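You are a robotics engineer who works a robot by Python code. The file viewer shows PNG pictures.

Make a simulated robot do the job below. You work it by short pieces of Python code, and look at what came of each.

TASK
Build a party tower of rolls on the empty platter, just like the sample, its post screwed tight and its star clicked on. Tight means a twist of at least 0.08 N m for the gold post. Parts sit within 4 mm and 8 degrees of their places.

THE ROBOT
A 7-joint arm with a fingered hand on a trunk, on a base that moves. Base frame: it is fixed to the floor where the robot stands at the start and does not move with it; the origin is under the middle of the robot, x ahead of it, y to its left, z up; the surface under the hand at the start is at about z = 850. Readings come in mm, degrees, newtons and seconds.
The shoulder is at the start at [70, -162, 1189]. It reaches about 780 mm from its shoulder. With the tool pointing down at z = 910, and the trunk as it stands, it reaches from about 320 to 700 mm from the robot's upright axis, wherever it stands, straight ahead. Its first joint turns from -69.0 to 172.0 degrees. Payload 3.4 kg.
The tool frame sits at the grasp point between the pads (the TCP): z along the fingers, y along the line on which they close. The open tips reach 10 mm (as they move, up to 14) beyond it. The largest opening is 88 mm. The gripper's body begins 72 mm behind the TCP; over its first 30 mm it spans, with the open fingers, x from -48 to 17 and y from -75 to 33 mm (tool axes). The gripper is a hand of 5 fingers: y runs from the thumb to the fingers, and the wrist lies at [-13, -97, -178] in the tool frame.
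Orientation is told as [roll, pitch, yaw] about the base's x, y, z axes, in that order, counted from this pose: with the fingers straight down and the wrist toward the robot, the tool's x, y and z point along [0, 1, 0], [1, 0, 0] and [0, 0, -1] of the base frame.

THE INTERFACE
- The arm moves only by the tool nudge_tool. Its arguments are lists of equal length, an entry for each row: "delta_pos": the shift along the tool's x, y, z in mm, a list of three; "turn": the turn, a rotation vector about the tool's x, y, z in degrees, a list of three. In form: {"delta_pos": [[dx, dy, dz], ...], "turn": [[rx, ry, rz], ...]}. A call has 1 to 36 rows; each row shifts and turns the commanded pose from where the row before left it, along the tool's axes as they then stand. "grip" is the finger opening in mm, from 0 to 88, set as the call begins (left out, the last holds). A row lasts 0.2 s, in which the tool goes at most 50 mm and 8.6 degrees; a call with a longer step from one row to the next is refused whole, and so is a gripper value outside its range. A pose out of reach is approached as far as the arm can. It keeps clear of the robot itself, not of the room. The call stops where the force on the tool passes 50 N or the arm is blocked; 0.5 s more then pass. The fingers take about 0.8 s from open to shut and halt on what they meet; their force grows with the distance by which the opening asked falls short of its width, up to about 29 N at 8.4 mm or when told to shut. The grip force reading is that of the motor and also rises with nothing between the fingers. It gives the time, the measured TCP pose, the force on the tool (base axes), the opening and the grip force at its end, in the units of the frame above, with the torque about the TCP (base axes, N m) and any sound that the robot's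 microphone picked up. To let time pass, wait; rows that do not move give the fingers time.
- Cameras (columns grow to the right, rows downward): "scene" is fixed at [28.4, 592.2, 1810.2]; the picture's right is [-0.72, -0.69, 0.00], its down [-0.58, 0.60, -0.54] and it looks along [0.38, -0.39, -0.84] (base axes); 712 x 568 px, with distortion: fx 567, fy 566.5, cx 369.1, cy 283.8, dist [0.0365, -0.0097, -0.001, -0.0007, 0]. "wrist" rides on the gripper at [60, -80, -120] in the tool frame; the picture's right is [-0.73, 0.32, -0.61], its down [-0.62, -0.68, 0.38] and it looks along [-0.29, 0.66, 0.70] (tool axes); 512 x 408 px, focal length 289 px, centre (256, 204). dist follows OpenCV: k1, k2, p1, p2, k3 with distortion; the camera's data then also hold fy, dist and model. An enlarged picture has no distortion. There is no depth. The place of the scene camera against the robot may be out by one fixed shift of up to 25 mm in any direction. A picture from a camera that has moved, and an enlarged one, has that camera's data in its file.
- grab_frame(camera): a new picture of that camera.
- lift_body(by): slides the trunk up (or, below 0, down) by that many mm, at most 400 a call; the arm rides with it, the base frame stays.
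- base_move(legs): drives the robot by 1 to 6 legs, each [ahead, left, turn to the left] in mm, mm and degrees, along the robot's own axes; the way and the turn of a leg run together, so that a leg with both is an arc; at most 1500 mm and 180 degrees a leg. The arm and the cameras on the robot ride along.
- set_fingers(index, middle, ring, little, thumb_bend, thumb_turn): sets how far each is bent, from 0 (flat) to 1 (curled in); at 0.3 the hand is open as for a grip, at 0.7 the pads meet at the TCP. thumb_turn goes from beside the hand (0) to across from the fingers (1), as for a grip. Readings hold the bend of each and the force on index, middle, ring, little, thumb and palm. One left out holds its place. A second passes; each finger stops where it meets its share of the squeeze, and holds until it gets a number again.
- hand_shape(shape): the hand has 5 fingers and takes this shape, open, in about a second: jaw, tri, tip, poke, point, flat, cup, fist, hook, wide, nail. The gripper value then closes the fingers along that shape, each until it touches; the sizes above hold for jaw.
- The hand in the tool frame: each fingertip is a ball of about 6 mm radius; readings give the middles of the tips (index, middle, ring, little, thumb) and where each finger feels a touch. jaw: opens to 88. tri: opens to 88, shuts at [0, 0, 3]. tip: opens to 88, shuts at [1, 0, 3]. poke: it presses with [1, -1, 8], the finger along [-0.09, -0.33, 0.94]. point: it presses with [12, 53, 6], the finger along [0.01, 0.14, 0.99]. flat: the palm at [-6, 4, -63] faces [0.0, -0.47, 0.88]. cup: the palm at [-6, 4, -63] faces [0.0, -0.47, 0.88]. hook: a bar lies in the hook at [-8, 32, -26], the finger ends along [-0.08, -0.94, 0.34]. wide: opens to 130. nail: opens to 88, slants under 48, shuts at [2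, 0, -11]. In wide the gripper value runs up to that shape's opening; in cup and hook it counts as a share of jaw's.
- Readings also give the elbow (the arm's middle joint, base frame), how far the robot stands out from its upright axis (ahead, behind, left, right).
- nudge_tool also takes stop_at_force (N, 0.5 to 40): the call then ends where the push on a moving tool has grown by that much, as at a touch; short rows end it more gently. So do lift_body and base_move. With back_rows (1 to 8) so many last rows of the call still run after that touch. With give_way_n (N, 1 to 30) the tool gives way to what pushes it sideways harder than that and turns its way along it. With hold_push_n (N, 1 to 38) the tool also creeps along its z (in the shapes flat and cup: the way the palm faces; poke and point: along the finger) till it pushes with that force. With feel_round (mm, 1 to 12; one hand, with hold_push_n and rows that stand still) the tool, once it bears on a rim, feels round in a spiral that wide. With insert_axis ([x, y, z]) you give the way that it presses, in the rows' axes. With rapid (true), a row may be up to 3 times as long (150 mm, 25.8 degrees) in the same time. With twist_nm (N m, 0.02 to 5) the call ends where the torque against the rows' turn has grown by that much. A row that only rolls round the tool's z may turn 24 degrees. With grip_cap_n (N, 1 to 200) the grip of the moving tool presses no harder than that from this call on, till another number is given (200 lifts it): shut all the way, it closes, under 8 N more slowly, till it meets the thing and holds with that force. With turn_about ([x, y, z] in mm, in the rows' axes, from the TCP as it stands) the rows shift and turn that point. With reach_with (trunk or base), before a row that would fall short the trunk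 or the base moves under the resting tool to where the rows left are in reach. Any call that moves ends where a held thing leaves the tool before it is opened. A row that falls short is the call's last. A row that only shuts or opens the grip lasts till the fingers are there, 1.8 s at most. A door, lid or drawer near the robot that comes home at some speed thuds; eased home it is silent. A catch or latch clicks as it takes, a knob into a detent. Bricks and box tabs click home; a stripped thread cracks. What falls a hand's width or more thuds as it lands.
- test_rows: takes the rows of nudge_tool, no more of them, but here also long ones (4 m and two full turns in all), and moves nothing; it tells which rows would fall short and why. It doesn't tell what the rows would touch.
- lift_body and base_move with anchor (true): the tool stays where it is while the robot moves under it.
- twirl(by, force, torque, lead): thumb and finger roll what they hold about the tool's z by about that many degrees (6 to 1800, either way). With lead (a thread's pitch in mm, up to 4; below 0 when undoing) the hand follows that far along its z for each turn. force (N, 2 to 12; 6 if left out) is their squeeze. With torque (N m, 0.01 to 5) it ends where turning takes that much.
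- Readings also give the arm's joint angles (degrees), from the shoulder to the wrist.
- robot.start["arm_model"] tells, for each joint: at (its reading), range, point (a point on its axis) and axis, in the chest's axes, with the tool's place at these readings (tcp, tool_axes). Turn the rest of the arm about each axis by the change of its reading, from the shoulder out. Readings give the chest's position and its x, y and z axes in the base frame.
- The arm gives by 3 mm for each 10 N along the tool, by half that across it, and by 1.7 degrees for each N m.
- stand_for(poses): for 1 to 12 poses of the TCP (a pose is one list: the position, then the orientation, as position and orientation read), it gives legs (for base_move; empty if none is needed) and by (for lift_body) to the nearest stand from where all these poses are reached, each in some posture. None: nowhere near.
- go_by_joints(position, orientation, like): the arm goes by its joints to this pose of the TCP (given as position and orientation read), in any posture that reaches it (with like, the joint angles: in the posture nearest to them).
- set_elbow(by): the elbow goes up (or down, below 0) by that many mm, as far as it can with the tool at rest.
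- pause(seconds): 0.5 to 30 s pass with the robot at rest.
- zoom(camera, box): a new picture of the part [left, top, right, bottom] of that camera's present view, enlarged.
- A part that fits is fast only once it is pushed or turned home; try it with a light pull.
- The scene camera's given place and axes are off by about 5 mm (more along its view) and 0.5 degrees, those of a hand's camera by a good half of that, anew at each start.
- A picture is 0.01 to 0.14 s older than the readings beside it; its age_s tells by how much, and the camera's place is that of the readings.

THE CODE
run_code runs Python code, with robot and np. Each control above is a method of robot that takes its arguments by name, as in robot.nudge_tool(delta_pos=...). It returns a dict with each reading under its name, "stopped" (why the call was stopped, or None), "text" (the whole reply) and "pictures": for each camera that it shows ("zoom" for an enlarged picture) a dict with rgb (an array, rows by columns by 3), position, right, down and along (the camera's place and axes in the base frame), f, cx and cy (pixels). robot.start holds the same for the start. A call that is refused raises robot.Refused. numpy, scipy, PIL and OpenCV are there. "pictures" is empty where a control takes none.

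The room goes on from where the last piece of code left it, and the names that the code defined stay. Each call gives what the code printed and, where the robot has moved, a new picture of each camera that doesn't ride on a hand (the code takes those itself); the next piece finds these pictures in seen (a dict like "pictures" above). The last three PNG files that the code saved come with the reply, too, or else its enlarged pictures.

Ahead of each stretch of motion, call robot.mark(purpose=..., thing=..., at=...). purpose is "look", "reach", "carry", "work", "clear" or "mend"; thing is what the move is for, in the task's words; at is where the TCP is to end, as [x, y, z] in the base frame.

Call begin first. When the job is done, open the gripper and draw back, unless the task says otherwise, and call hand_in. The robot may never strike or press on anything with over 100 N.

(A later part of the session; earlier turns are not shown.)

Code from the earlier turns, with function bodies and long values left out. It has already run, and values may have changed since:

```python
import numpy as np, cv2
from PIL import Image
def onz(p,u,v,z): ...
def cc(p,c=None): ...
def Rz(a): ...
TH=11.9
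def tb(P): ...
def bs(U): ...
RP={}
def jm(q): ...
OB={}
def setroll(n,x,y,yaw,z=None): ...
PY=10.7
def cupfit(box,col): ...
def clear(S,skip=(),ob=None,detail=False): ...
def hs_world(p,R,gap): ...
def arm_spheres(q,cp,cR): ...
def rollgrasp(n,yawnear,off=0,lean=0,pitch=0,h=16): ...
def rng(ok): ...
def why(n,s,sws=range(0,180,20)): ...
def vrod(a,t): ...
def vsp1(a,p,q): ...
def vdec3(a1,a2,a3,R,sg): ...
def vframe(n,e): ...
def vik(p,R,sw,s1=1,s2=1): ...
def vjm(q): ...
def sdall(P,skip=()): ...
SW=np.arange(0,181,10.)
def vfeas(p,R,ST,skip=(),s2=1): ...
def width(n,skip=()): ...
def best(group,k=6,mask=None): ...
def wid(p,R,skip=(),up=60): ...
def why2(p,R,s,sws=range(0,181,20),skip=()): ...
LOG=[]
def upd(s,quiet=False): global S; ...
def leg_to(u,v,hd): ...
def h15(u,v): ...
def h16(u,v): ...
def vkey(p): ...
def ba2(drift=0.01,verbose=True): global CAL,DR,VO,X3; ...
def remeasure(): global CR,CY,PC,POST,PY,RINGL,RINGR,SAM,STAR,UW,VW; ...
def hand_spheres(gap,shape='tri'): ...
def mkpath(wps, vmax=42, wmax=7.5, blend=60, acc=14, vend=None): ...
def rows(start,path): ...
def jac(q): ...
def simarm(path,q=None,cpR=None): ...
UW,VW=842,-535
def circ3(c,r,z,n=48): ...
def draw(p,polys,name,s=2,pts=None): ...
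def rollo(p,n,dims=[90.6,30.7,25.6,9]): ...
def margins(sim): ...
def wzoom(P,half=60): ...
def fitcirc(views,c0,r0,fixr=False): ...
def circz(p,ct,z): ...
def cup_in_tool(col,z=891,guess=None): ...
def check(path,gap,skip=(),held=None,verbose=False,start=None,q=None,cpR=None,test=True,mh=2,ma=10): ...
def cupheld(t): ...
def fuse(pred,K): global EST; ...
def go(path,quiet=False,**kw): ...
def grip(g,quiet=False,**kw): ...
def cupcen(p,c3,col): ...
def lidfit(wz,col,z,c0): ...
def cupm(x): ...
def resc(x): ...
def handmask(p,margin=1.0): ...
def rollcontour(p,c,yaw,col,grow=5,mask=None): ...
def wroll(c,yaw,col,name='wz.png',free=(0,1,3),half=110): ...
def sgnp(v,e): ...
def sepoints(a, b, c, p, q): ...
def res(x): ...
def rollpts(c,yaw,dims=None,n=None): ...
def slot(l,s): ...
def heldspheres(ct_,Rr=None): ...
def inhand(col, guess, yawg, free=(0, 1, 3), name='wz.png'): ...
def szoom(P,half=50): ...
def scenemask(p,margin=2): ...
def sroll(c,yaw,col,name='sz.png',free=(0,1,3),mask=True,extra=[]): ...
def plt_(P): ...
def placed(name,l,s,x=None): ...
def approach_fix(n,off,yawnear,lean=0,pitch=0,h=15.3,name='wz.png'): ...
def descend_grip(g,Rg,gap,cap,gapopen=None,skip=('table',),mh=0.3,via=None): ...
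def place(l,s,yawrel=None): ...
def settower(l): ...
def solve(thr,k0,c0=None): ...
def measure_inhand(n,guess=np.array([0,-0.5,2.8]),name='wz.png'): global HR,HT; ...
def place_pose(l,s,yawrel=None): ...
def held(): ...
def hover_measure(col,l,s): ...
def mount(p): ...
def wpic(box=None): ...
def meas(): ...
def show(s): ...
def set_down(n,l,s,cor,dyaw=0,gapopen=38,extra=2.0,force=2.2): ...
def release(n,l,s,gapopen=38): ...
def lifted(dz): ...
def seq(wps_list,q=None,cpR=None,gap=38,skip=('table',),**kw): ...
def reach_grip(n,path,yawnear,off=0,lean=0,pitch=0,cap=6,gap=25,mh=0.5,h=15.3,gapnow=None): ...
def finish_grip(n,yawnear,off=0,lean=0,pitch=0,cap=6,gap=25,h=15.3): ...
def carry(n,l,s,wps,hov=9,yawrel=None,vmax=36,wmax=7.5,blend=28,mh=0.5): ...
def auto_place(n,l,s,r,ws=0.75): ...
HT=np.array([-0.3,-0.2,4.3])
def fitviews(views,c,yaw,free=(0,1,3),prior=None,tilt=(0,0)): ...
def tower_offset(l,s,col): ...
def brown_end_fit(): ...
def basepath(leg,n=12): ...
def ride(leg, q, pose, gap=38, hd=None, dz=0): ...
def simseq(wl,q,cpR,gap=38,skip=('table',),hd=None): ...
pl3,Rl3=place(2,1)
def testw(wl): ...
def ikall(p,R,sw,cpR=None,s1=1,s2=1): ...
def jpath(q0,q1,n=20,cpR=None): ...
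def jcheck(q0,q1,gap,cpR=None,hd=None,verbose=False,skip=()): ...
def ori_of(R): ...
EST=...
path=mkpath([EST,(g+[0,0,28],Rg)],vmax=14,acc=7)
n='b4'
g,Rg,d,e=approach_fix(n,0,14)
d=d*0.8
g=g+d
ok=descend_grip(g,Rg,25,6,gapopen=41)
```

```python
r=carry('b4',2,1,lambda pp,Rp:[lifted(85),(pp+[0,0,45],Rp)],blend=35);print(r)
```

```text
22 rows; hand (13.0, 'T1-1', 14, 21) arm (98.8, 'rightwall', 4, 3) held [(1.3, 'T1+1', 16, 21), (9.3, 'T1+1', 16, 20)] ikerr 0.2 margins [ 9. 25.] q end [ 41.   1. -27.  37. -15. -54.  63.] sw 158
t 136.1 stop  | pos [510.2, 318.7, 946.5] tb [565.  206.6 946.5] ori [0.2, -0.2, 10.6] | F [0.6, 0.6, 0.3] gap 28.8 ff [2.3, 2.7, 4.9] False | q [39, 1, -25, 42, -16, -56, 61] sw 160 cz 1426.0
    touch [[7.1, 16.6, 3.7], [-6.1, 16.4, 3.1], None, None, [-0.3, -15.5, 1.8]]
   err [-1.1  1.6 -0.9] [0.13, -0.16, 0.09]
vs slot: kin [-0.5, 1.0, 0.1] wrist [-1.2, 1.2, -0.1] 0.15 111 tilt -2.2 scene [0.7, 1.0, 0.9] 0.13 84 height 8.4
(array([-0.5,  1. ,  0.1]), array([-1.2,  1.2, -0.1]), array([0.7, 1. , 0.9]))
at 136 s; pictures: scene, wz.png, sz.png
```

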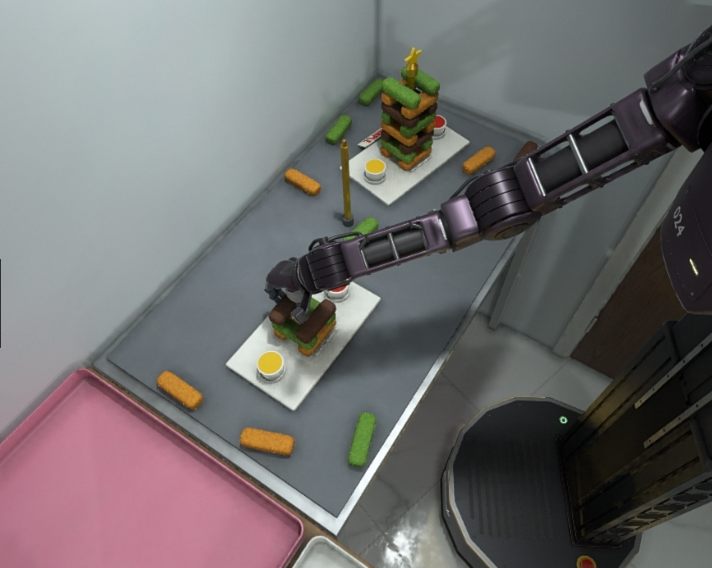

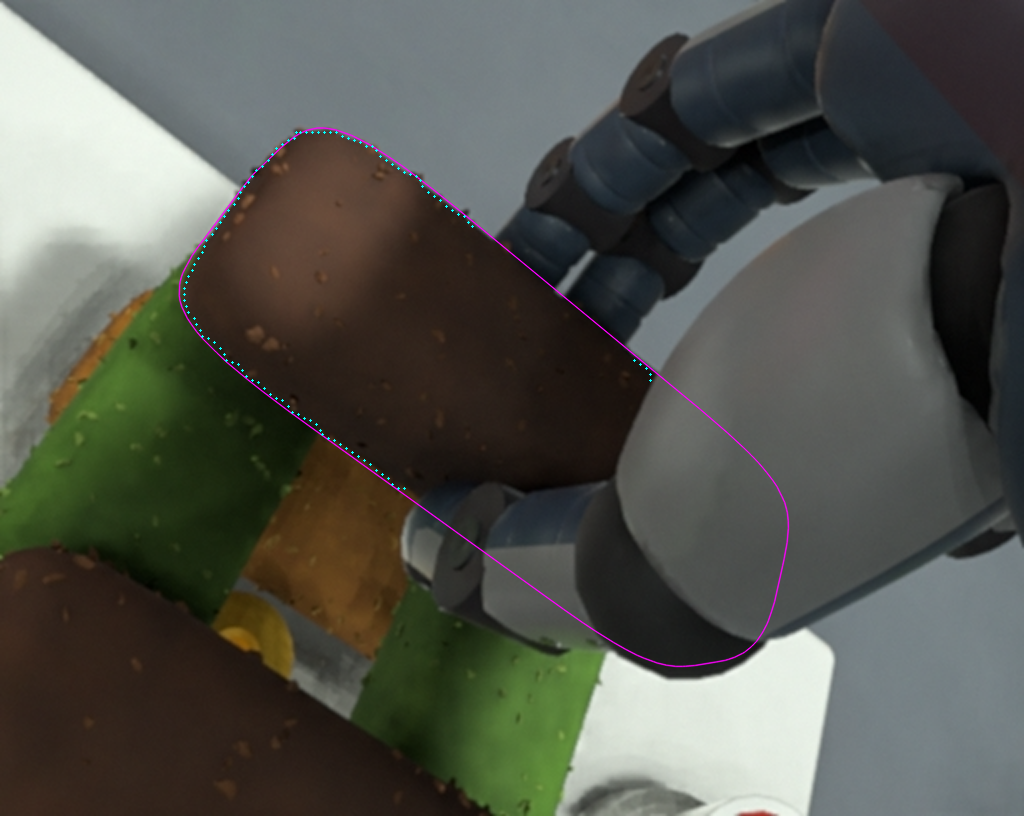

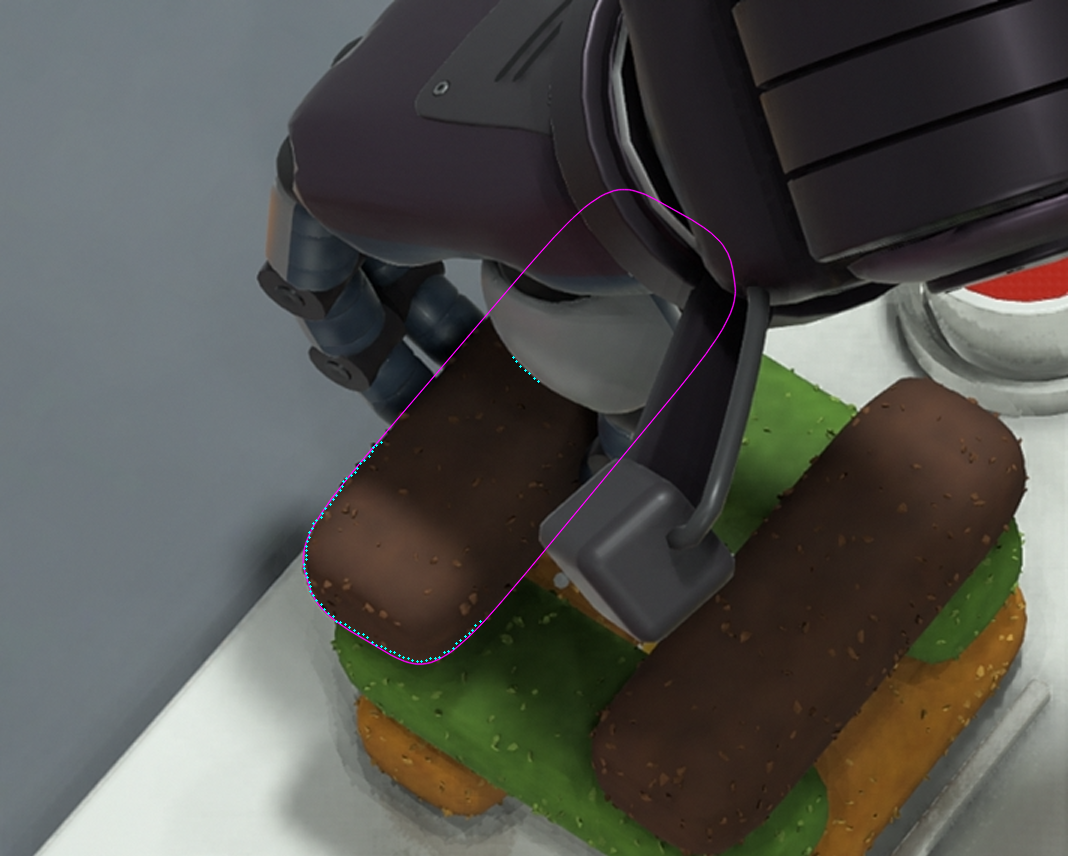

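```python
print(auto_place('b4',2,1,r))
```

```text
down: NO stop height -1.7 [0.1, 0.3, 0.5] [2.4, 2.6, 0.0, 0.0, 5.1, 0.0]
False
at 137 s; pictures: scene
```

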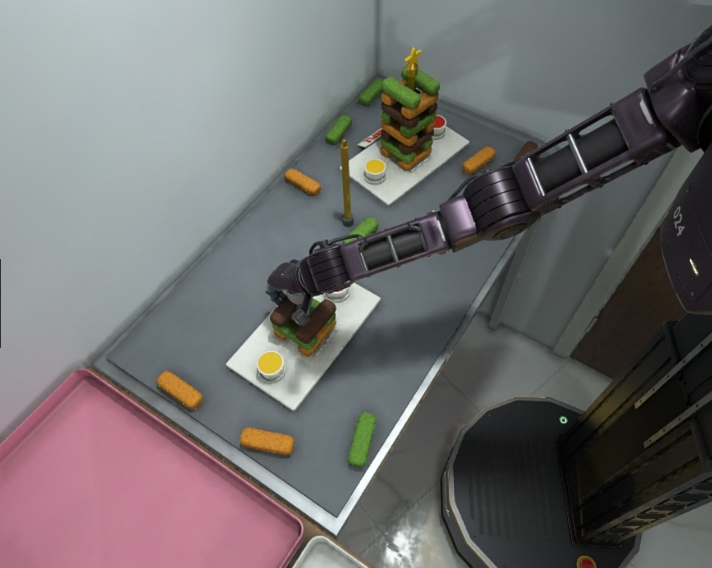

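```python
print(S['mean force'] if 'mean force' in S else '',S['torque'])
c,yw=slot(2,1);cg=EST[0]+EST[1]@HT
xs,es,ps,cts=sroll(c,yw,'b');print('scene at slot height',plt_(xs)-plt_(c),es)
xw,e,pw,ctw=wroll(cg,yw,'b',half=125);print('wrist in hand',(xw[:3]-EST[0])@EST[1],e)
go(mkpath([EST,lifted(-3.5)],vmax=1.8,acc=1.8,vend=1.8),stop_at_force=2);print((EST[0]+EST[1]@HT)[2]-c[2])
```

```text
[-0.02, -0.02, -0.03]
scene at slot height [ 1.  -0.4] 0.11967917588639065
wrist in hand [0.  0.2 2.6] 0.15335215836347643
t 138.4 stop stopped in row 3: the force on the tool changed by as much a | pos [510.7, 316.2, 936.7] tb [564.9 204.1 936.7] ori [0.2, -0.2, 10.6] | F [1.0, 0.4, -0.1] gap 27.9 ff [2.3, 2.7, 5.1] False | q [40, 0, -25, 38, -16, -53, 62] sw 160 cz 1426.0
    touch [[6.4, 15.5, 3.3], [-6.3, 15.6, 2.8], None, None, [1.2, -16.3, 3.7]]
   err [ 0.2 -0.3  4.3] [0.05, -0.01, 0.17]
-0.8814168117168037
at 138 s; pictures: scene, sz.png, wz.png
```

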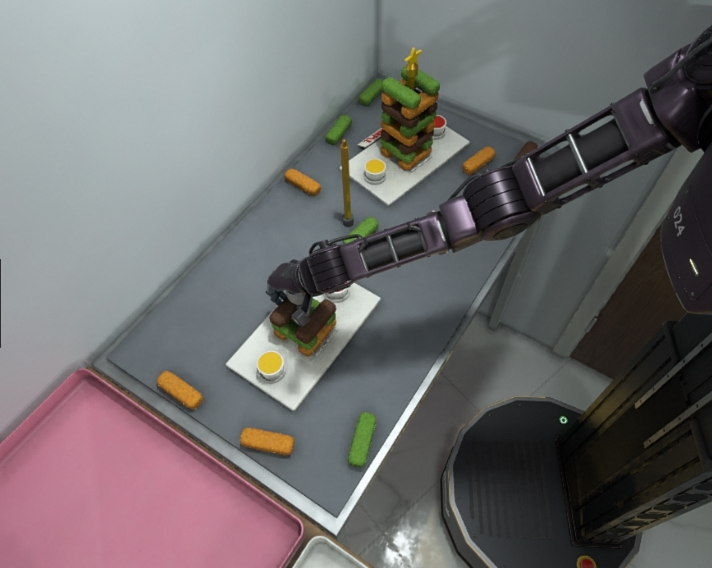

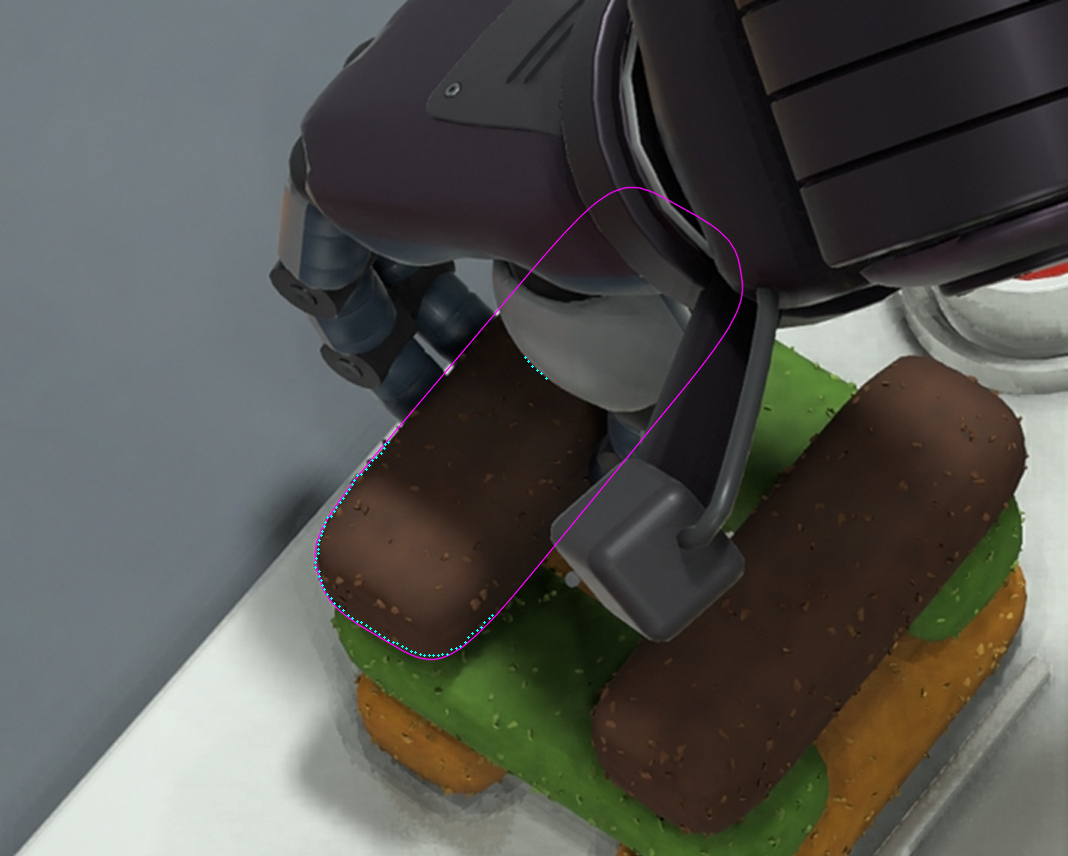

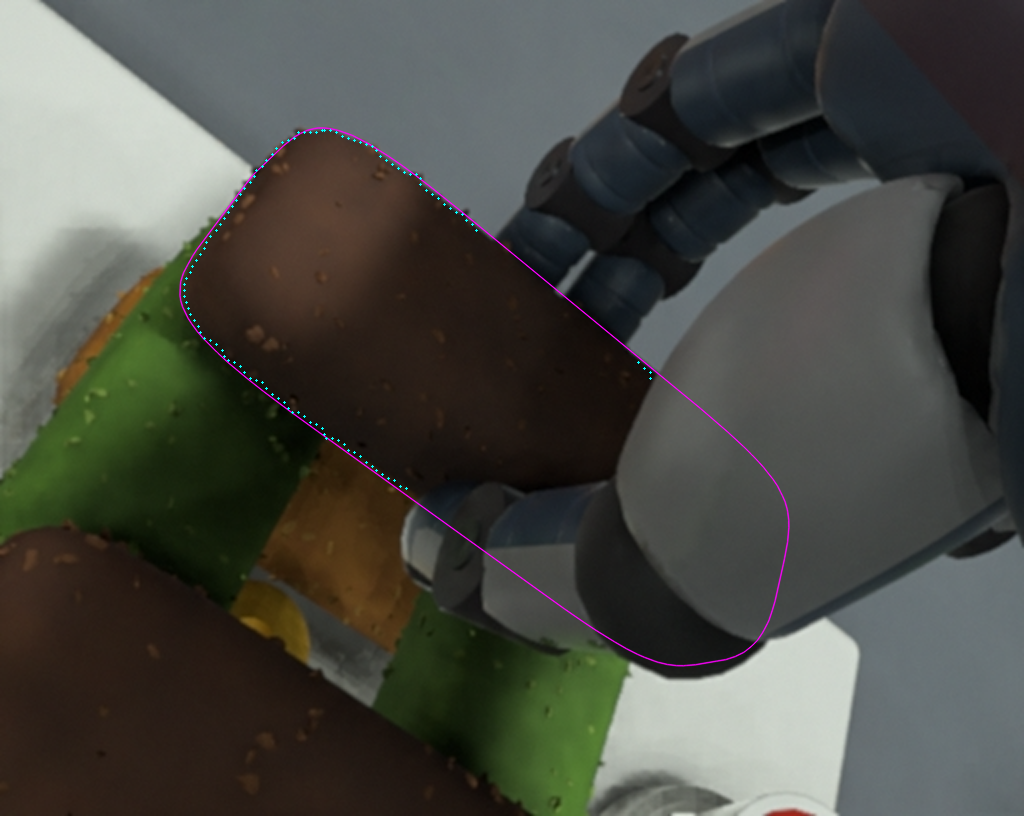

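```python
release('b4',2,1)
go1,Ro1=rollgrasp('o1',85,h=15.3);go4,Ro4=rollgrasp('o4',88,h=15.3)
pL,RL=place(3,1);pR,RR=place(3,-1)
print(tb(go1),tb(go4),tb(pL),tb(pR))
for s in [(200,50,45,237),(200,50,60,237),(180,80,45,237),(150,50,30,237)]:
    for nm,(p,R) in dict(o4=(go4,Ro4),o1=(go1,Ro1),L=(pL,RL)).items():
        print(s,nm);why2(p,R,s,sws=range(0,181,30),skip=('table',))
```

```text
released: vs slot [-0.6  0.2] -2.4 e 0.17 97 gap 38.5 [0.0, 0.1, 0.0, 0.1, 0.1, 0.0]
[765.7 -96.6 875.6] [655.2 425.4 875.6] [537.7 234.6 963.1] [536.3 176.8 963.1]
(200, 50, 45, 237) o4
  out of reach 589.3410549060867
(200, 50, 45, 237) o1
  out of reach 581.8704241005229
(200, 50, 45, 237) L
   0.0 [  89.    6. -180.  111.  -35.  -53.  160.] jm -33 (176.5, 'farwall', 4) body 203
   30.0 [  85.   28. -159.  111.  -27.  -39.  128.] jm -12 (125.6, 'farwall', 4) body 212
   60.0 [  68.   47. -129.  111.   -5.  -31.   84.] jm 18 (122.6, 'farwall', 4) body 215
   90.0 [ 34.  53. -82. 111.  22. -36.  36.] jm 33 (80.5, 'post', 3) body 213
   120.0 [  5.  42. -41. 111.  34. -48.   0.] jm 33 (58.3, 'post', 3) body 205
   150.0 [ -8.  22. -14. 111.  34. -63. -26.] jm 18 (105.1, 'post', 2) body 112
   180.0 [ -9.  -1.   6. 111.  28. -77. -50.] jm 4 (148.0, 'post', 0) body 34
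(200, 50, 60, 237) o4
   0.0 [  64.   13. -174.   37.  -88.  -24. -128.] jm -27 (127.8, 'T2+1', 0) body 192
   30.0 [  61.   21. -144.   37. -125.  -14. -119.] jm 3 (126.4, 'T2+1', 0) body 200
   60.0 [  54.   26. -112.   37.  163.  -11.  -74.] jm 1 (122.3, 'T2+1', 0) body 202
   90.0 [ 44.  27. -79.  37. 106. -18. -45.] jm 35 (116.3, 'T2+1', 0) body 196
   120.0 [ 36.  23. -47.  37.  77. -28. -45.] jm 35 (110.1, 'T2+1', 0) body 186
   150.0 [ 31.  16. -16.  37.  55. -38. -52.] jm 35 (105.3, 'T2+1', 0) body 171
   180.0 [ 31.   7.  12.  37.  35. -45. -63.] jm 30 (103.4, 'T2+1', 0) body 157
(200, 50, 60, 237) o1
  out of reach 589.5290474984804
(200, 50, 60, 237) L
   0.0 [  87.   28. -178.  116.  -37.  -57.  151.] jm -31 (142.9, 'farwall', 4) body 216
   30.0 [  80.   51. -155.  116.  -30.  -42.  121.] jm -8 (105.2, 'farwall', 4) body 222
   60.0 [  45.   67. -105.  116.   -8.  -32.   78.] jm 28 (119.1, 'farwall', 4) body 224
   90.0 [ -6.  59. -40. 116.  20. -36.  29.] jm 28 (79.0, 'post', 3) body 221
   120.0 [-21.  38. -10. 116.  35. -49.  -7.] jm 28 (72.8, 'post', 3) body 164
   150.0 [-21.  15.   9. 116.  37. -65. -33.] jm 16 (122.3, 'post', 1) body 58
   180.0 [-14.  -8.  28. 116.  31. -80. -57.] jm 1 (150.0, 'T2-1', 0) body 1
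(180, 80, 45, 237) o4
  out of reach 583.2800958266339
(180, 80, 45, 237) o1
  out of reach 605.8564734040558
(180, 80, 45, 237) L
   0.0 [  89.   15. -180.  111.  -41.  -51.  156.] jm -33 (170.0, 'farwall', 4) body 215
   30.0 [  85.   37. -158.  111.  -32.  -35.  125.] jm -11 (134.3, 'farwall', 4) body 224
   60.0 [  64.   55. -123.  111.   -3.  -26.   75.] jm 24 (127.4, 'post', 1) body 226
   90.0 [ 23.  57. -69. 111.  30. -33.  22.] jm 33 (85.3, 'post', 2) body 224
   120.0 [ -3.  42. -29. 111.  41. -49. -11.] jm 32 (82.1, 'post', 3) body 199
   150.0 [-11.  20.  -5. 111.  39. -66. -35.] jm 15 (125.5, 'post', 1) body 100
   180.0 [ -9.  -2.  14. 111.  31. -81. -57.] jm 0 (148.9, 'T2-1', 0) body 33
(150, 50, 30, 237) o4
  out of reach 651.8434209631098
(150, 50, 30, 237) o1
  out of reach 624.459907850876
(150, 50, 30, 237) L
   0.0 [  91.   -7. -180.   95.  -48.  -39.  175.] jm -33 (175.5, 'post', 0) body 196
   30.0 [  87.   13. -157.   95.  -38.  -23.  142.] jm -10 (156.6, 'post', 0) body 221
   60.0 [  74.   30. -130.   95.   14.  -17.   68.] jm 17 (132.0, 'post', 1) body 233
   90.0 [ 52.  38. -95.  95.  46. -30.  14.] jm 49 (95.4, 'post', 2) body 225
   120.0 [ 28.  33. -59.  95.  48. -47. -12.] jm 34 (87.2, 'post', 2) body 204
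   150.0 [ 12.  19. -30.  95.  41. -64. -32.] jm 17 (121.1, 'post', 1) body 170
   180.0 [  6.  -1.  -6.  95.  29. -77. -53.] jm 4 (150.5, 'post', 0) body 111
at 140 s; pictures: scene, sz.png
```

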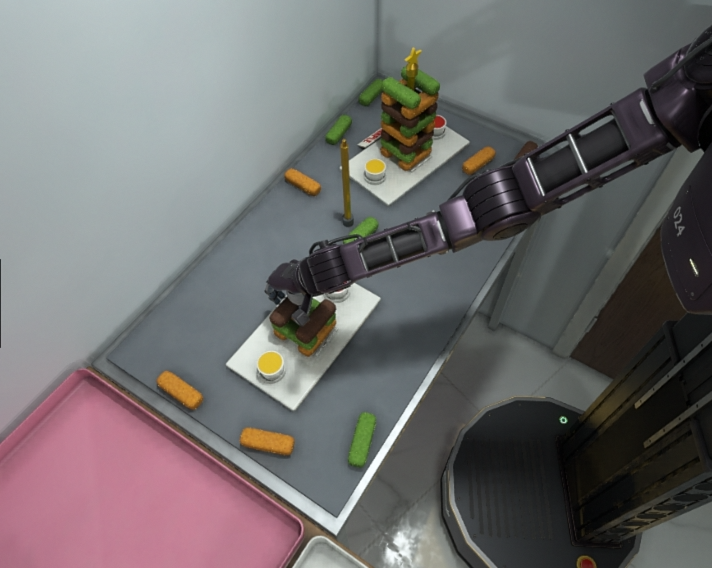

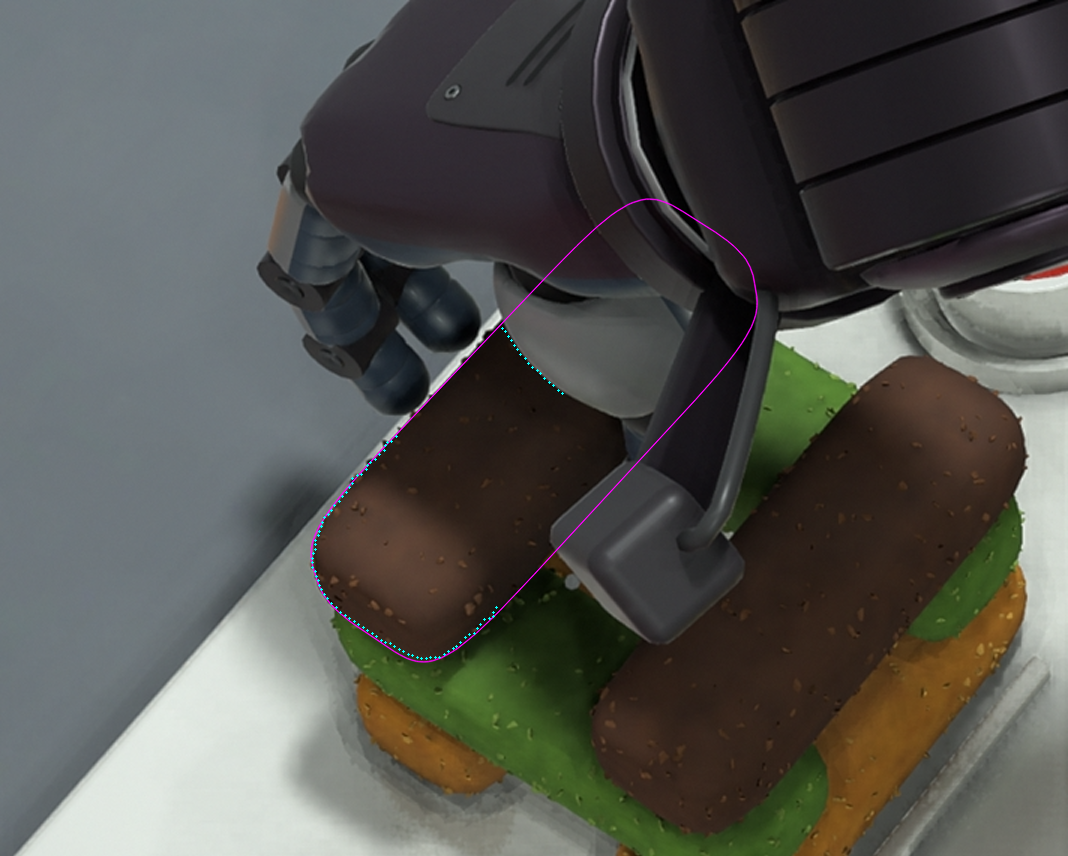

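```python
print(SW)
def stands(us,vs,hs,ls):
    A=np.array([(u,v,h,l) for u in us for v in vs for h in hs for l in ls],float)
    ok=(np.hypot(A[:,0]-306,A[:,1]+499)>300)&(np.hypot(A[:,0]-306,A[:,1]-440)>300)&(A[:,1]<=175)&(A[:,1]>=VW+290)
    return A[ok]
def widths(poses,A,skip=('table',),jmin=6,cmin=20):
    out=[]
    for p,R in poses:
        j,cl,bd=vfeas(p,R,A,skip);out.append(((j>jmin)&(cl>cmin)&(bd>0)).sum(1))
    return np.array(out).T
A=stands(range(140,241,20),range(-20,161,30),range(0,91,15),[80,120,160,200,237])
for ln in (0,10):
    go1,Ro1=rollgrasp('o1',85,lean=ln,h=15.3);go4,Ro4=rollgrasp('o4',88,h=15.3)
    Wd=widths([(go4,Ro4),(go1,Ro1),(go1+[0,0,90],Ro1),(pL,RL),(pR,RR),(pL+[0,0,45],RL),(pR+[0,0,45],RR)],A)
    sc=Wd.min(1)*10+Wd.mean(1)
    for i in np.argsort(-sc)[:10]: print(ln,A[i],Wd[i])
```

```text
[  0.  10.  20.  30.  40.  50.  60.  70.  80.  90. 100. 110. 120. 130.
 140. 150. 160. 170. 180.]
0 [240.  10.  60. 237.] [14 11  7 13 12 11 11]
0 [240.  70.  45. 237.] [13 10  7 12 12 10 11]
0 [220.  70.  45. 200.] [13  9  7 11 11  9  8]
0 [240. 100.  30. 200.] [13  7  7 11 10  9  9]
0 [240. 130.  30. 200.] [13  8  7 10  9  9  8]
0 [240.  40.  60. 237.] [15 10  6 12 12 12 11]
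0 [220.  40.  45. 200.] [13 10  6 11 10  9  9]
0 [180.  10.  60. 200.] [12 10  6 11 11  9  8]
0 [200.  70.  45. 200.] [13 10  6 10 11  9  8]
0 [220. 100.  45. 200.] [14  9  6 10 10  9  8]
10 [240. 130.  45. 237.] [14 11  9 12 12 11 11]
10 [220.  70.  45. 237.] [12 13  9 13 12 10 11]
10 [200.  40.  60. 237.] [13 14  8 13 12 11 10]
10 [220. 100.  45. 237.] [13 13  8 13 12 10 10]
10 [240. 100.  45. 237.] [14 12  8 13 12 10 10]
10 [240.  70.  45. 237.] [13 12  8 12 12 10 11]
10 [240. 130.  30. 237.] [12 12  7 12 12 10  9]
10 [180. 100.  45. 200.] [14 13  7 11 10  8  8]
10 [160.  40.  60. 200.] [13 12  7 11 10  9  8]
10 [200.  70.  45. 200.] [13 12  7 10 11  9  8]
at 140 s; pictures: none, as the robot has not moved
```

```python
seen_=[]
for l in LOG:
    if 'robot x, y, heading' in l:
        x,y,h=l['robot x, y, heading'];t=tuple(np.r_[tb(np.array([x,y,0]))[:2],h-TH,l['chest position'][2]-1188.5].round(-1))
        if t not in seen_: seen_.append(t);print(l['clock'],t)
p=robot.zoom(camera='scene',box=[300,200,700,568])['pictures']['zoom'];im=np.clip((p['rgb']/255.)**0.6*255,0,255).astype(np.uint8);Image.fromarray(im).save('sz.png')
```

```text
3.6 (np.float64(-0.0), np.float64(0.0), np.float64(-10.0), np.float64(240.0))
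8.0 (np.float64(110.0), np.float64(150.0), np.float64(70.0), np.float64(240.0))
20.7 (np.float64(110.0), np.float64(150.0), np.float64(70.0), np.float64(220.0))
124.9 (np.float64(-40.0), np.float64(10.0), np.float64(30.0), np.float64(240.0))
at 140 s; pictures: sz.png
```

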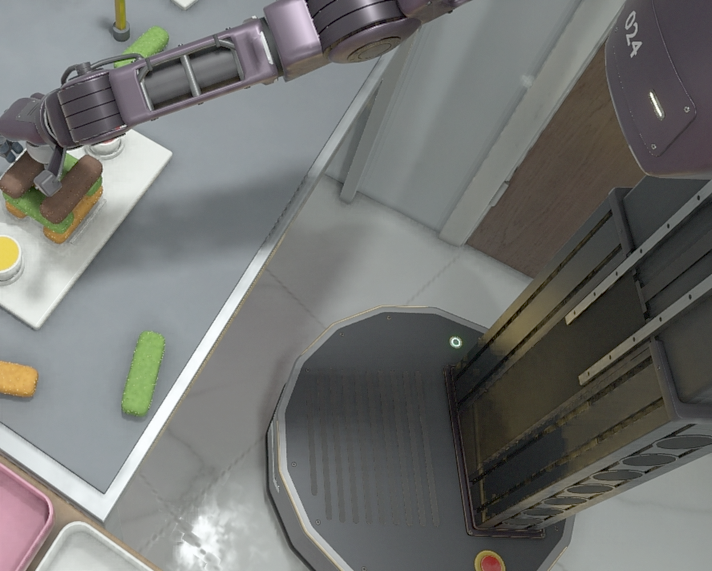

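```python
q_=cc(p)
x,y,h=S['robot x, y, heading']
def loc(P): return (np.array(P[:2])-[x,y])@Rz(h)[:2,:2]
for z in (150,200,250,300,350):
    print(z,'rim',[np.linalg.norm(loc(onz(q_,u,v,z))).round() for u,v in [(275,470),(283,400),(305,352),(345,318),(388,306),(437,309),(290,520),(572,520)]],'col',[loc(onz(q_,u,v,z)).round().tolist() for u,v in [(447,370),(471,533),(545,535)]])
```

```text
150 rim [np.float64(251.0), np.float64(250.0), np.float64(266.0), np.float64(284.0), np.float64(294.0), np.float64(304.0), np.float64(252.0), np.float64(286.0)] col [[-87.0, -169.0], [-90.0, 120.0], [-219.0, 118.0]]
200 rim [np.float64(259.0), np.float64(251.0), np.float64(260.0), np.float64(270.0), np.float64(275.0), np.float64(280.0), np.float64(262.0), np.float64(269.0)] col [[-71.0, -152.0], [-74.0, 128.0], [-199.0, 126.0]]
250 rim [np.float64(266.0), np.float64(253.0), np.float64(255.0), np.float64(257.0), np.float64(257.0), np.float64(257.0), np.float64(272.0), np.float64(253.0)] col [[-55.0, -135.0], [-58.0, 136.0], [-179.0, 134.0]]
300 rim [np.float64(274.0), np.float64(256.0), np.float64(251.0), np.float64(246.0), np.float64(239.0), np.float64(234.0), np.float64(281.0), np.float64(238.0)] col [[-39.0, -119.0], [-42.0, 144.0], [-159.0, 142.0]]
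350 rim [np.float64(283.0), np.float64(260.0), np.float64(249.0), np.float64(236.0), np.float64(223.0), np.float64(212.0), np.float64(291.0), np.float64(224.0)] col [[-23.0, -102.0], [-26.0, 152.0], [-139.0, 150.0]]
at 140 s; pictures: none, as the robot has not moved
```

```python
def colu(u,hd): return u+np.maximum(-50*np.cos(np.radians(hd))+132*np.abs(np.sin(np.radians(hd))),-180*np.cos(np.radians(hd))+132*np.abs(np.sin(np.radians(hd))))
def stands(us,vs,hs,ls):
    A=np.array([(u,v,h,l) for u in us for v in vs for h in hs for l in ls],float)
    ok=(np.hypot(A[:,0]-306,A[:,1]+499)>305)&(np.hypot(A[:,0]-306,A[:,1]-440)>305)&(A[:,1]<=175)&(A[:,1]>=VW+290)&(colu(A[:,0],A[:,2])<=256)
    return A[ok]
A=stands(range(120,241,10),range(-20,161,20),range(20,81,10),[160,200,237])
for ln,l4 in ((0,0),(10,0),(15,0),(10,10)):
    go1,Ro1=rollgrasp('o1',85,lean=ln,h=15.3);go4,Ro4=rollgrasp('o4',88,lean=l4,h=15.3)
    Wd=widths([(go4,Ro4),(go1,Ro1),(go1+[0,0,90],Ro1),(pL,RL),(pR,RR),(pL+[0,0,45],RL),(pR+[0,0,45],RR)],A)
    sc=Wd.min(1)*10+Wd.mean(1)
    for i in np.argsort(-sc)[:6]: print(ln,l4,A[i],Wd[i])
for ln in (0,10,15):
    go1,Ro1=rollgrasp('o1',85,lean=ln,h=15.3);print(ln,clear(hs_world(go1,Ro1,40),('table','o1'),detail=True))
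```

```text
0 0 [200.  80.  40. 200.] [13 10  6 10 11  9  8]
0 0 [230.  80.  30. 200.] [13  9  6 11 10  9  9]
0 0 [220. 100.  30. 200.] [13  9  6 10 10  9  8]
0 0 [220. 120.  30. 200.] [13  9  6 10  9  9  8]
0 0 [230. 100.  30. 200.] [13  8  6 10 10  9  8]
0 0 [230. 120.  30. 200.] [13  8  6 10 10  9  8]
10 0 [230. 120.  30. 237.] [12 12  8 12 12 10  9]
10 0 [180.  80.  50. 200.] [14 12  8 11 10  9  8]
10 0 [170.  80.  50. 200.] [13 12  8 11 10  8  8]
10 0 [180.  60.  50. 200.] [13 12  7 11 10  9  8]
10 0 [170.  60.  50. 200.] [12 13  7 11 10  9  8]
10 0 [160.  40.  60. 200.] [13 12  7 11 10  9  8]
15 0 [230. 120.  30. 237.] [12 12  9 12 12 10  9]
15 0 [220. 140.  30. 237.] [12 15  8 11 11 10  9]
15 0 [230. 140.  30. 237.] [12 13  8 11 11 10  9]
15 0 [180.  80.  50. 200.] [14 12  8 11 10  9  8]
15 0 [160.  80.  50. 200.] [13 13  9 11 10  8  8]
15 0 [170.  80.  50. 200.] [13 12  9 11 10  8  8]
10 10 [200.  80.  40. 237.] [13 15  9 13 12 10  9]
10 10 [230. 100.  30. 237.] [13 13  8 12 11 10 10]
10 10 [220. 100.  30. 237.] [13 13  8 12 11 10  9]
10 10 [240. 140.  20. 237.] [13 14  8 12 10 10  9]
10 10 [230. 120.  30. 237.] [13 12  8 12 12 10  9]
10 10 [160.  60.  50. 200.] [15 13  8 11 10  9  8]
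0 [(20.5, 'farwall', 0), (62.6, 'sample', 8), (66.1, 'splat', 26), (85.9, 'syel', 8)]
10 [(35.7, 'farwall', 24), (53.3, 'sample', 0), (64.9, 'splat', 26), (67.8, 'syel', 8)]
15 [(40.4, 'farwall', 24), (44.0, 'sample', 0), (58.7, 'syel', 8), (64.3, 'splat', 26)]
at 140 s; pictures: none, as the robot has not moved
```

```python
def lay(l,s,Rg,n_yaw,off=0,h=15.3,yawrel=None):
    # place pose for a grasp with orientation Rg on a roll whose hand yaw (base) is n_yaw
    c,yw=slot(l,s);yr=(0 if l%2==0 else 90) if yawrel is None else yawrel
    return c+[0,0,h-12.6]+Rz(PY+yr)@[0,off,0],Rz(PY+yr-n_yaw)@Rg
def hyaw(n,yawnear):
    yaw=RP[n][2]-90;return yaw+180*round((yawnear+TH-yaw)/180)
up=lifted(45);qup=simarm(mkpath([EST,up],vmax=20,acc=9))[-1][0];print(qup)
def trial(st,l4,l1,verbose=True):
    leg=leg_to(*st[:3]);r=ride(leg,qup,up,gap=38);pz=st[3]-237
    pose=(r[2][0]+[0,0,pz],r[2][1]);cpR=(r[3][0]+[0,0,pz],r[3][1])
    a,Ra=rollgrasp('o4',88,lean=l4,h=15.3);b,Rb=rollgrasp('o1',85,lean=l1,h=15.3)
    pa,Rpa=lay(3,1,Ra,hyaw('o4',88));pb,Rpb=lay(3,-1,Rb,hyaw('o1',85))
    wl=[[pose,(a+[0,0,45],Ra),(a,Ra)],[(a,Ra),(a+[0,0,90],Ra),(pa+[0,0,35],Rpa),(pa,Rpa)],[(pa,Rpa),(pa+[0,0,40],Rpa),(bs([745,100,985]),Rb),(b+[0,0,50],Rb),(b,Rb)],[(b,Rb),(b+[0,0,55],Rb),(bs([745,100,990]),Rb),(pb+[0,0,35],Rpb),(pb,Rpb)]]
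    res=simseq(wl,qup,cpR)
    print(st,l4,l1,'ride',r[0],r[1],tb(pose[0]),None if res is None else '')
    if res is not None:
        for x in res[0]: print('     ',x)
for st,l4,l1 in [((200,80,40,237),10,10),((180,80,50,200),0,10),((170,80,50,200),0,10),((180,80,50,237),10,10),((180,80,50,215),0,10),((200,80,40,200),0,10),((230,120,30,237),0,10)]: trial(st,l4,l1)
```

```text
[ 37.5   2.8 -24.1  53.6 -13.5 -64.7  56.5]
(200, 80, 40, 237) 10 10 ride (25.6, 'T2+1', 25) 94 [758.9 376.1 981.9] 
      (15, 17, 25, 101, 144, [41, 2, -52, 26, 61, -23, -47], 134)
      (11, 24, 27, 44, 149, [6, 43, -50, 115, 17, -49, 8], 118)
      (16, 23, 28, 42, 180, [9, 51, -29, 26, 134, -53, -129], 83)
      (15, 19, 31, 42, 178, [0, 54, -50, 120, 14, -41, 14], 101)
(180, 80, 50, 200) 0 10 ride (25.7, 'T2+1', 25) 100 [679.  468.7 944.9] 
      (13, 17, 27, 101, 147, [36, 18, -37, 45, 62, -40, -42], 135)
      (11, 20, 27, 28, 179, [-6, 53, -28, 120, 38, -47, 3], 107)
      (16, 19, 31, 41, 203, [-13, 55, -1, 35, 128, -56, -123], 85)
      (15, 11, 30, 41, 189, [-21, 62, -27, 128, 15, -41, 18], 88)
(170, 80, 50, 200) 0 10 ride (25.7, 'T2+1', 25) 104 [669.  468.7 944.9] 
      (13, 17, 27, 102, 147, [38, 17, -36, 40, 64, -40, -47], 136)
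      (11, 21, 28, 35, 179, [-6, 53, -28, 119, 41, -46, 1], 106)
      (16, 20, 24, 43, 211, [-6, 54, -1, 26, 125, -60, -126], 91)
      (15, 13, 32, 43, 195, [-22, 61, -24, 127, 19, -40, 14], 90)
(180, 80, 50, 237) 10 10 ride (25.7, 'T2+1', 25) 100 [679.  468.7 981.9] None
(180, 80, 50, 215) 0 10 ride (25.7, 'T2+1', 25) 100 [679.  468.7 959.9] 
      (13, 17, 27, 104, 147, [37, 16, -37, 37, 66, -37, -49], 136)
      (11, 22, 30, 40, 175, [-6, 52, -30, 117, 38, -45, 3], 106)
      (16, 21, 21, 45, 209, [-4, 53, -5, 23, 128, -60, -129], 89)
      (15, 14, 30, 45, 193, [-21, 59, -27, 125, 15, -39, 15], 90)
(200, 80, 40, 200) 0 10 ride (25.6, 'T2+1', 25) 94 [758.9 376.1 944.9] 
      (15, 17, 26, 102, 147, [41, 6, -42, 35, 60, -39, -46], 142)
      (11, 19, 21, 18, 155, [5, 43, -38, 119, 37, -55, -2], 121)
      (16, 20, 22, 33, 182, [-5, 56, -12, 48, 121, -50, -114], 88)
      (15, 12, 27, 33, 161, [-9, 50, -35, 128, 22, -50, 2], 111)
(230, 120, 30, 237) 0 10 ride (-32.9, 'farwall', 12) 48 [831.9 314.5 981.9] 
      (16, 17, 24, 99, 136, [40, -4, -49, 26, 66, -33, -57], 144)
      (11, 23, 27, 40, 136, [8, 41, -51, 115, 34, -49, -5], 122)
      (16, 23, 27, 42, 176, [13, 49, -29, 32, 123, -54, -126], 91)
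      (15, 16, 33, 42, 159, [-4, 49, -47, 123, 18, -44, -2], 111)
at 140 s; pictures: none, as the robot has not moved
```

```python
def preride(pose,leg,dz=0):
    x,y,h=S['robot x, y, heading'];b,hh=basepath(leg)[-1];D=Rz(hh-h)
    return np.array([x,y,0])+D.T@(pose[0]-np.array([*b,dz])),D.T@pose[1]
def anysw(path,cpR,sws=np.arange(40,181,10.),skip=('table',)):
    cp,cR=cpR;w=[]
    for i,(p,R) in enumerate(path):
        q,ok,E,W=vik(np.tile((p-cp)@cR,(len(sws),1)),np.tile(cR.T@R,(len(sws),1,1)),sws)
        for k in range(len(sws)):
            if ok[k] and jm(q[k])>-3: w.append((*clear(arm_spheres(q[k],cp,cR),skip),i,sws[k]))
    return min(w)
st=(200,80,40,237);leg=leg_to(*st[:3]);print(leg)
a,Ra=rollgrasp('o4',88,lean=10,h=15.3);b,Rb=rollgrasp('o1',85,lean=12,h=15.3)
pre=preride((a+[0,0,112],Ra),leg);print(tb(pre[0]))
path=mkpath([EST,lifted(48),pre],blend=22);check(path,38,skip=('table',));qq=simarm(path)[-1][0]
r=ride(leg,qq,pre);print(r[0],r[1],tb(r[2][0]))
pa,Rpa=lay(3,1,Ra,hyaw('o4',88));pb,Rpb=lay(3,-1,Rb,hyaw('o1',85))
wl=[[r[2],(a,Ra)],[(a,Ra),(a+[0,0,90],Ra),(pa+[0,0,35],Rpa),(pa,Rpa)],[(pa,Rpa),(pa+[0,0,40],Rpa),(bs([745,100,985]),Rb),(b+[0,0,50],Rb),(b,Rb)],[(b,Rb),(b+[0,0,55],Rb),(bs([745,100,990]),Rb),(pb+[0,0,35],Rpb),(pb,Rpb)]]
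seq(wl,qq,r[3])
for w in wl: print(anysw(mkpath(w,blend=35),r[3]))
```

```text
[234.33673556806588, -79.53029825901375, 10.100000000000001]
[471.4 271.3 987.6]
15 rows; hand (2.6, 'T2+1', 14, 0) arm (156.7, 'T2-1', 0, 0) held  ikerr 0.2 margins [16. 25.] q end [ 37.  16. -47.  69.  37. -50. -17.] sw 136
(37.1, 'T2-1', 25) 94 [655.2 425.4 987.6]
6 rows; hand (3.2, 'o4', 9, 5) arm (100.6, 'T2+1', 0, 5) held  ikerr 0.1 margins [23. 24.] q end [ 41.   1. -49.  25.  58. -24. -49.] sw 138
11 rows; hand (3.9, 'o4', 9, 0) arm (45.4, 'post', 4, 6) held  ikerr 0.3 margins [24. 26.] q end [  3.  41. -46. 115.  18. -50.   4.] sw 122
16 rows; hand (3.2, 'o1', 9, 15) arm (38.8, 'sample', 0, 14) held  ikerr 0.3 margins [23. 27.] q end [   5.   51.  -23.   31.  131.  -51. -128.] sw 85
15 rows; hand (3.9, 'o1', 9, 0) arm (38.8, 'sample', 0, 0) held  ikerr 0.2 margins [18. 33.] q end [ -4.  51. -45. 121.  12. -43.  10.] sw 105
(99.3, 'T2+1', 0, 5, np.float64(180.0))
(44.6, 'post', 4, 6, np.float64(120.0))
(-4.3, 'post', 1, 9, np.float64(160.0))
(-1.2, 'post', 1, 4, np.float64(160.0))
at 140 s; pictures: scene
```

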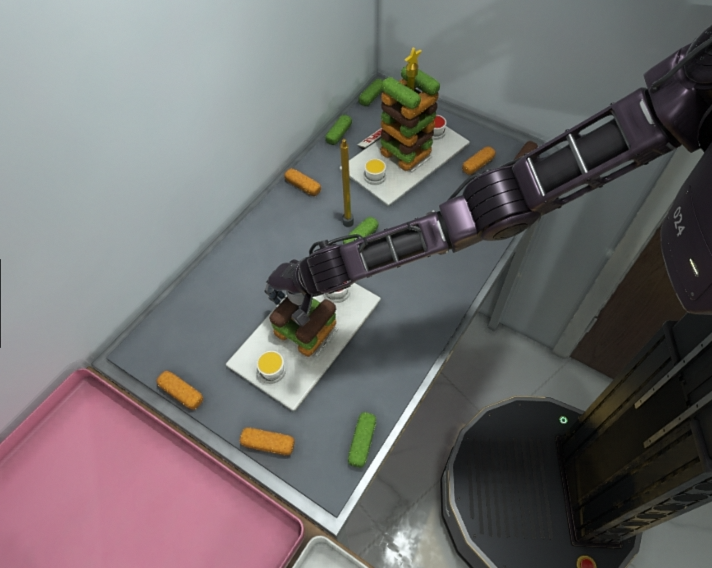

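```python
robot.mark(purpose='reach',thing='orange roll',at=a.round(1).tolist())
go(path,grip=40)
if not S['stopped'] and np.linalg.norm(EST[0]-pre[0])<5:
    r=ride(leg,np.array(S['joint angles']),EST);print(r[0],r[1])
    if r[0][0]>20:
        upd(robot.base_move(legs=[leg]));EST=meas();print(tb(EST[0]),S['robot x, y, heading'],S['chest position'])
        c,yw=slot(2,1);xs,e,ps,cts=sroll(c,yw,'b');print('b4 vs slot',plt_(xs)-plt_(c),round(xs[3]-yw,1),e,len(cts))
```

```text
t 143.1 stop  | pos [405.3, 363.2, 986.3] tb [471.5 271.8 986.3] ori [-10.2, 0.2, 89.7] | F [-0.3, 0.1, -0.3] gap 39.7 ff [0.1, 0.0, 0.0] False | q [37, 15, -46, 70, 35, -51, -17] sw 138 cz 1426.0
    stopped None
    clock 143.1
    position [405.3, 363.2, 986.3]
    orientation [-10.2, 0.2, 89.7]
    contact_force [-0.3, 0.1, -0.3]
    torque [-0.01, 0.01, 0.0]
    finger_gap 39.7
    gripper_force 0.1
    shape tri
    bend [0.52, 0.52, 0.95, 0.97, 0.52, 1.0]
    finger forces [0.1, 0.0, 0.0, 0.0, 0.0, 0.1]
    fingertips [[8.2, 25.6, 2.9], [-6.9, 25.7, 3.1], [-19.8, -6.3, -47.5], [-29.6, -6.9, -52.5], [-0.7, -27.4, 3.1]]
    joint angles [36.7, 14.7, -46.0, 69.5, 34.7, -50.9, -16.7]
    elbow [306.1, 17.4, 1193.2]
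    trunk travel left (down, up) [-912.0, 28.0]
    robot x, y, heading [-38.8, 3.1, 41.8]
    stands out [617.0, 261.0, 261.0, 298.0]
    chest position [-37.6, 0.4, 1426.0]
    chest axes [[0.7418, 0.6706, -0.0009], [-0.6706, 0.7418, 0.0011], [0.0014, -0.0002, 1.0]]
    pictures {}
   err [-0.3 -0.5 -1.3] [-0.23, -0.22, -0.36]
(36.5, 'T2-1', 25) 94
t 145.4 stop  | pos [558.0, 547.3, 986.1] tb [658.9 420.5 986.1] ori [-10.1, 0.2, 99.2] | F [0.3, 0.0, 0.0] gap 39.7 ff [0.1, 0.0, 0.1] False | q [37, 15, -46, 69, 35, -51, -17] sw 138 cz 1424.9
    stopped None
    clock 145.4
    position [558.0, 547.3, 986.1]
    orientation [-10.1, 0.2, 99.2]
    contact_force [0.3, 0.0, 0.0]
    torque [0.03, 0.01, 0.03]
    finger_gap 39.7
    gripper_force 0.1
    shape tri
    bend [0.52, 0.52, 0.95, 0.97, 0.52, 1.0]
    finger forces [0.1, 0.0, 0.1, 0.1, 0.1, 0.0]
    fingertips [[8.2, 25.6, 2.9], [-6.9, 25.7, 3.1], [-19.8, -6.3, -47.5], [-29.6, -6.9, -52.5], [-0.7, -27.4, 3.1]]
    joint angles [36.8, 14.7, -46.0, 69.4, 34.7, -50.9, -16.7]
    elbow [515.7, 188.1, 1193.7]
    trunk travel left (down, up) [-911.0, 29.0]
    robot x, y, heading [182.8, 118.0, 51.4]
    stands out [618.0, 261.0, 261.0, 298.0]
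    chest position [182.3, 115.4, 1424.9]
    chest axes [[0.6194, 0.7851, -0.0018], [-0.7851, 0.6194, 0.0013], [0.0022, 0.0006, 1.0]]
    pictures {}
[658.7 420.3 986.3] [182.8, 118.0, 51.4] [182.3, 115.4, 1424.9]
b4 vs slot [0.1 0.1] -1.1 0.14815492061296412 256
at 145 s; pictures: scene, sz.png
```

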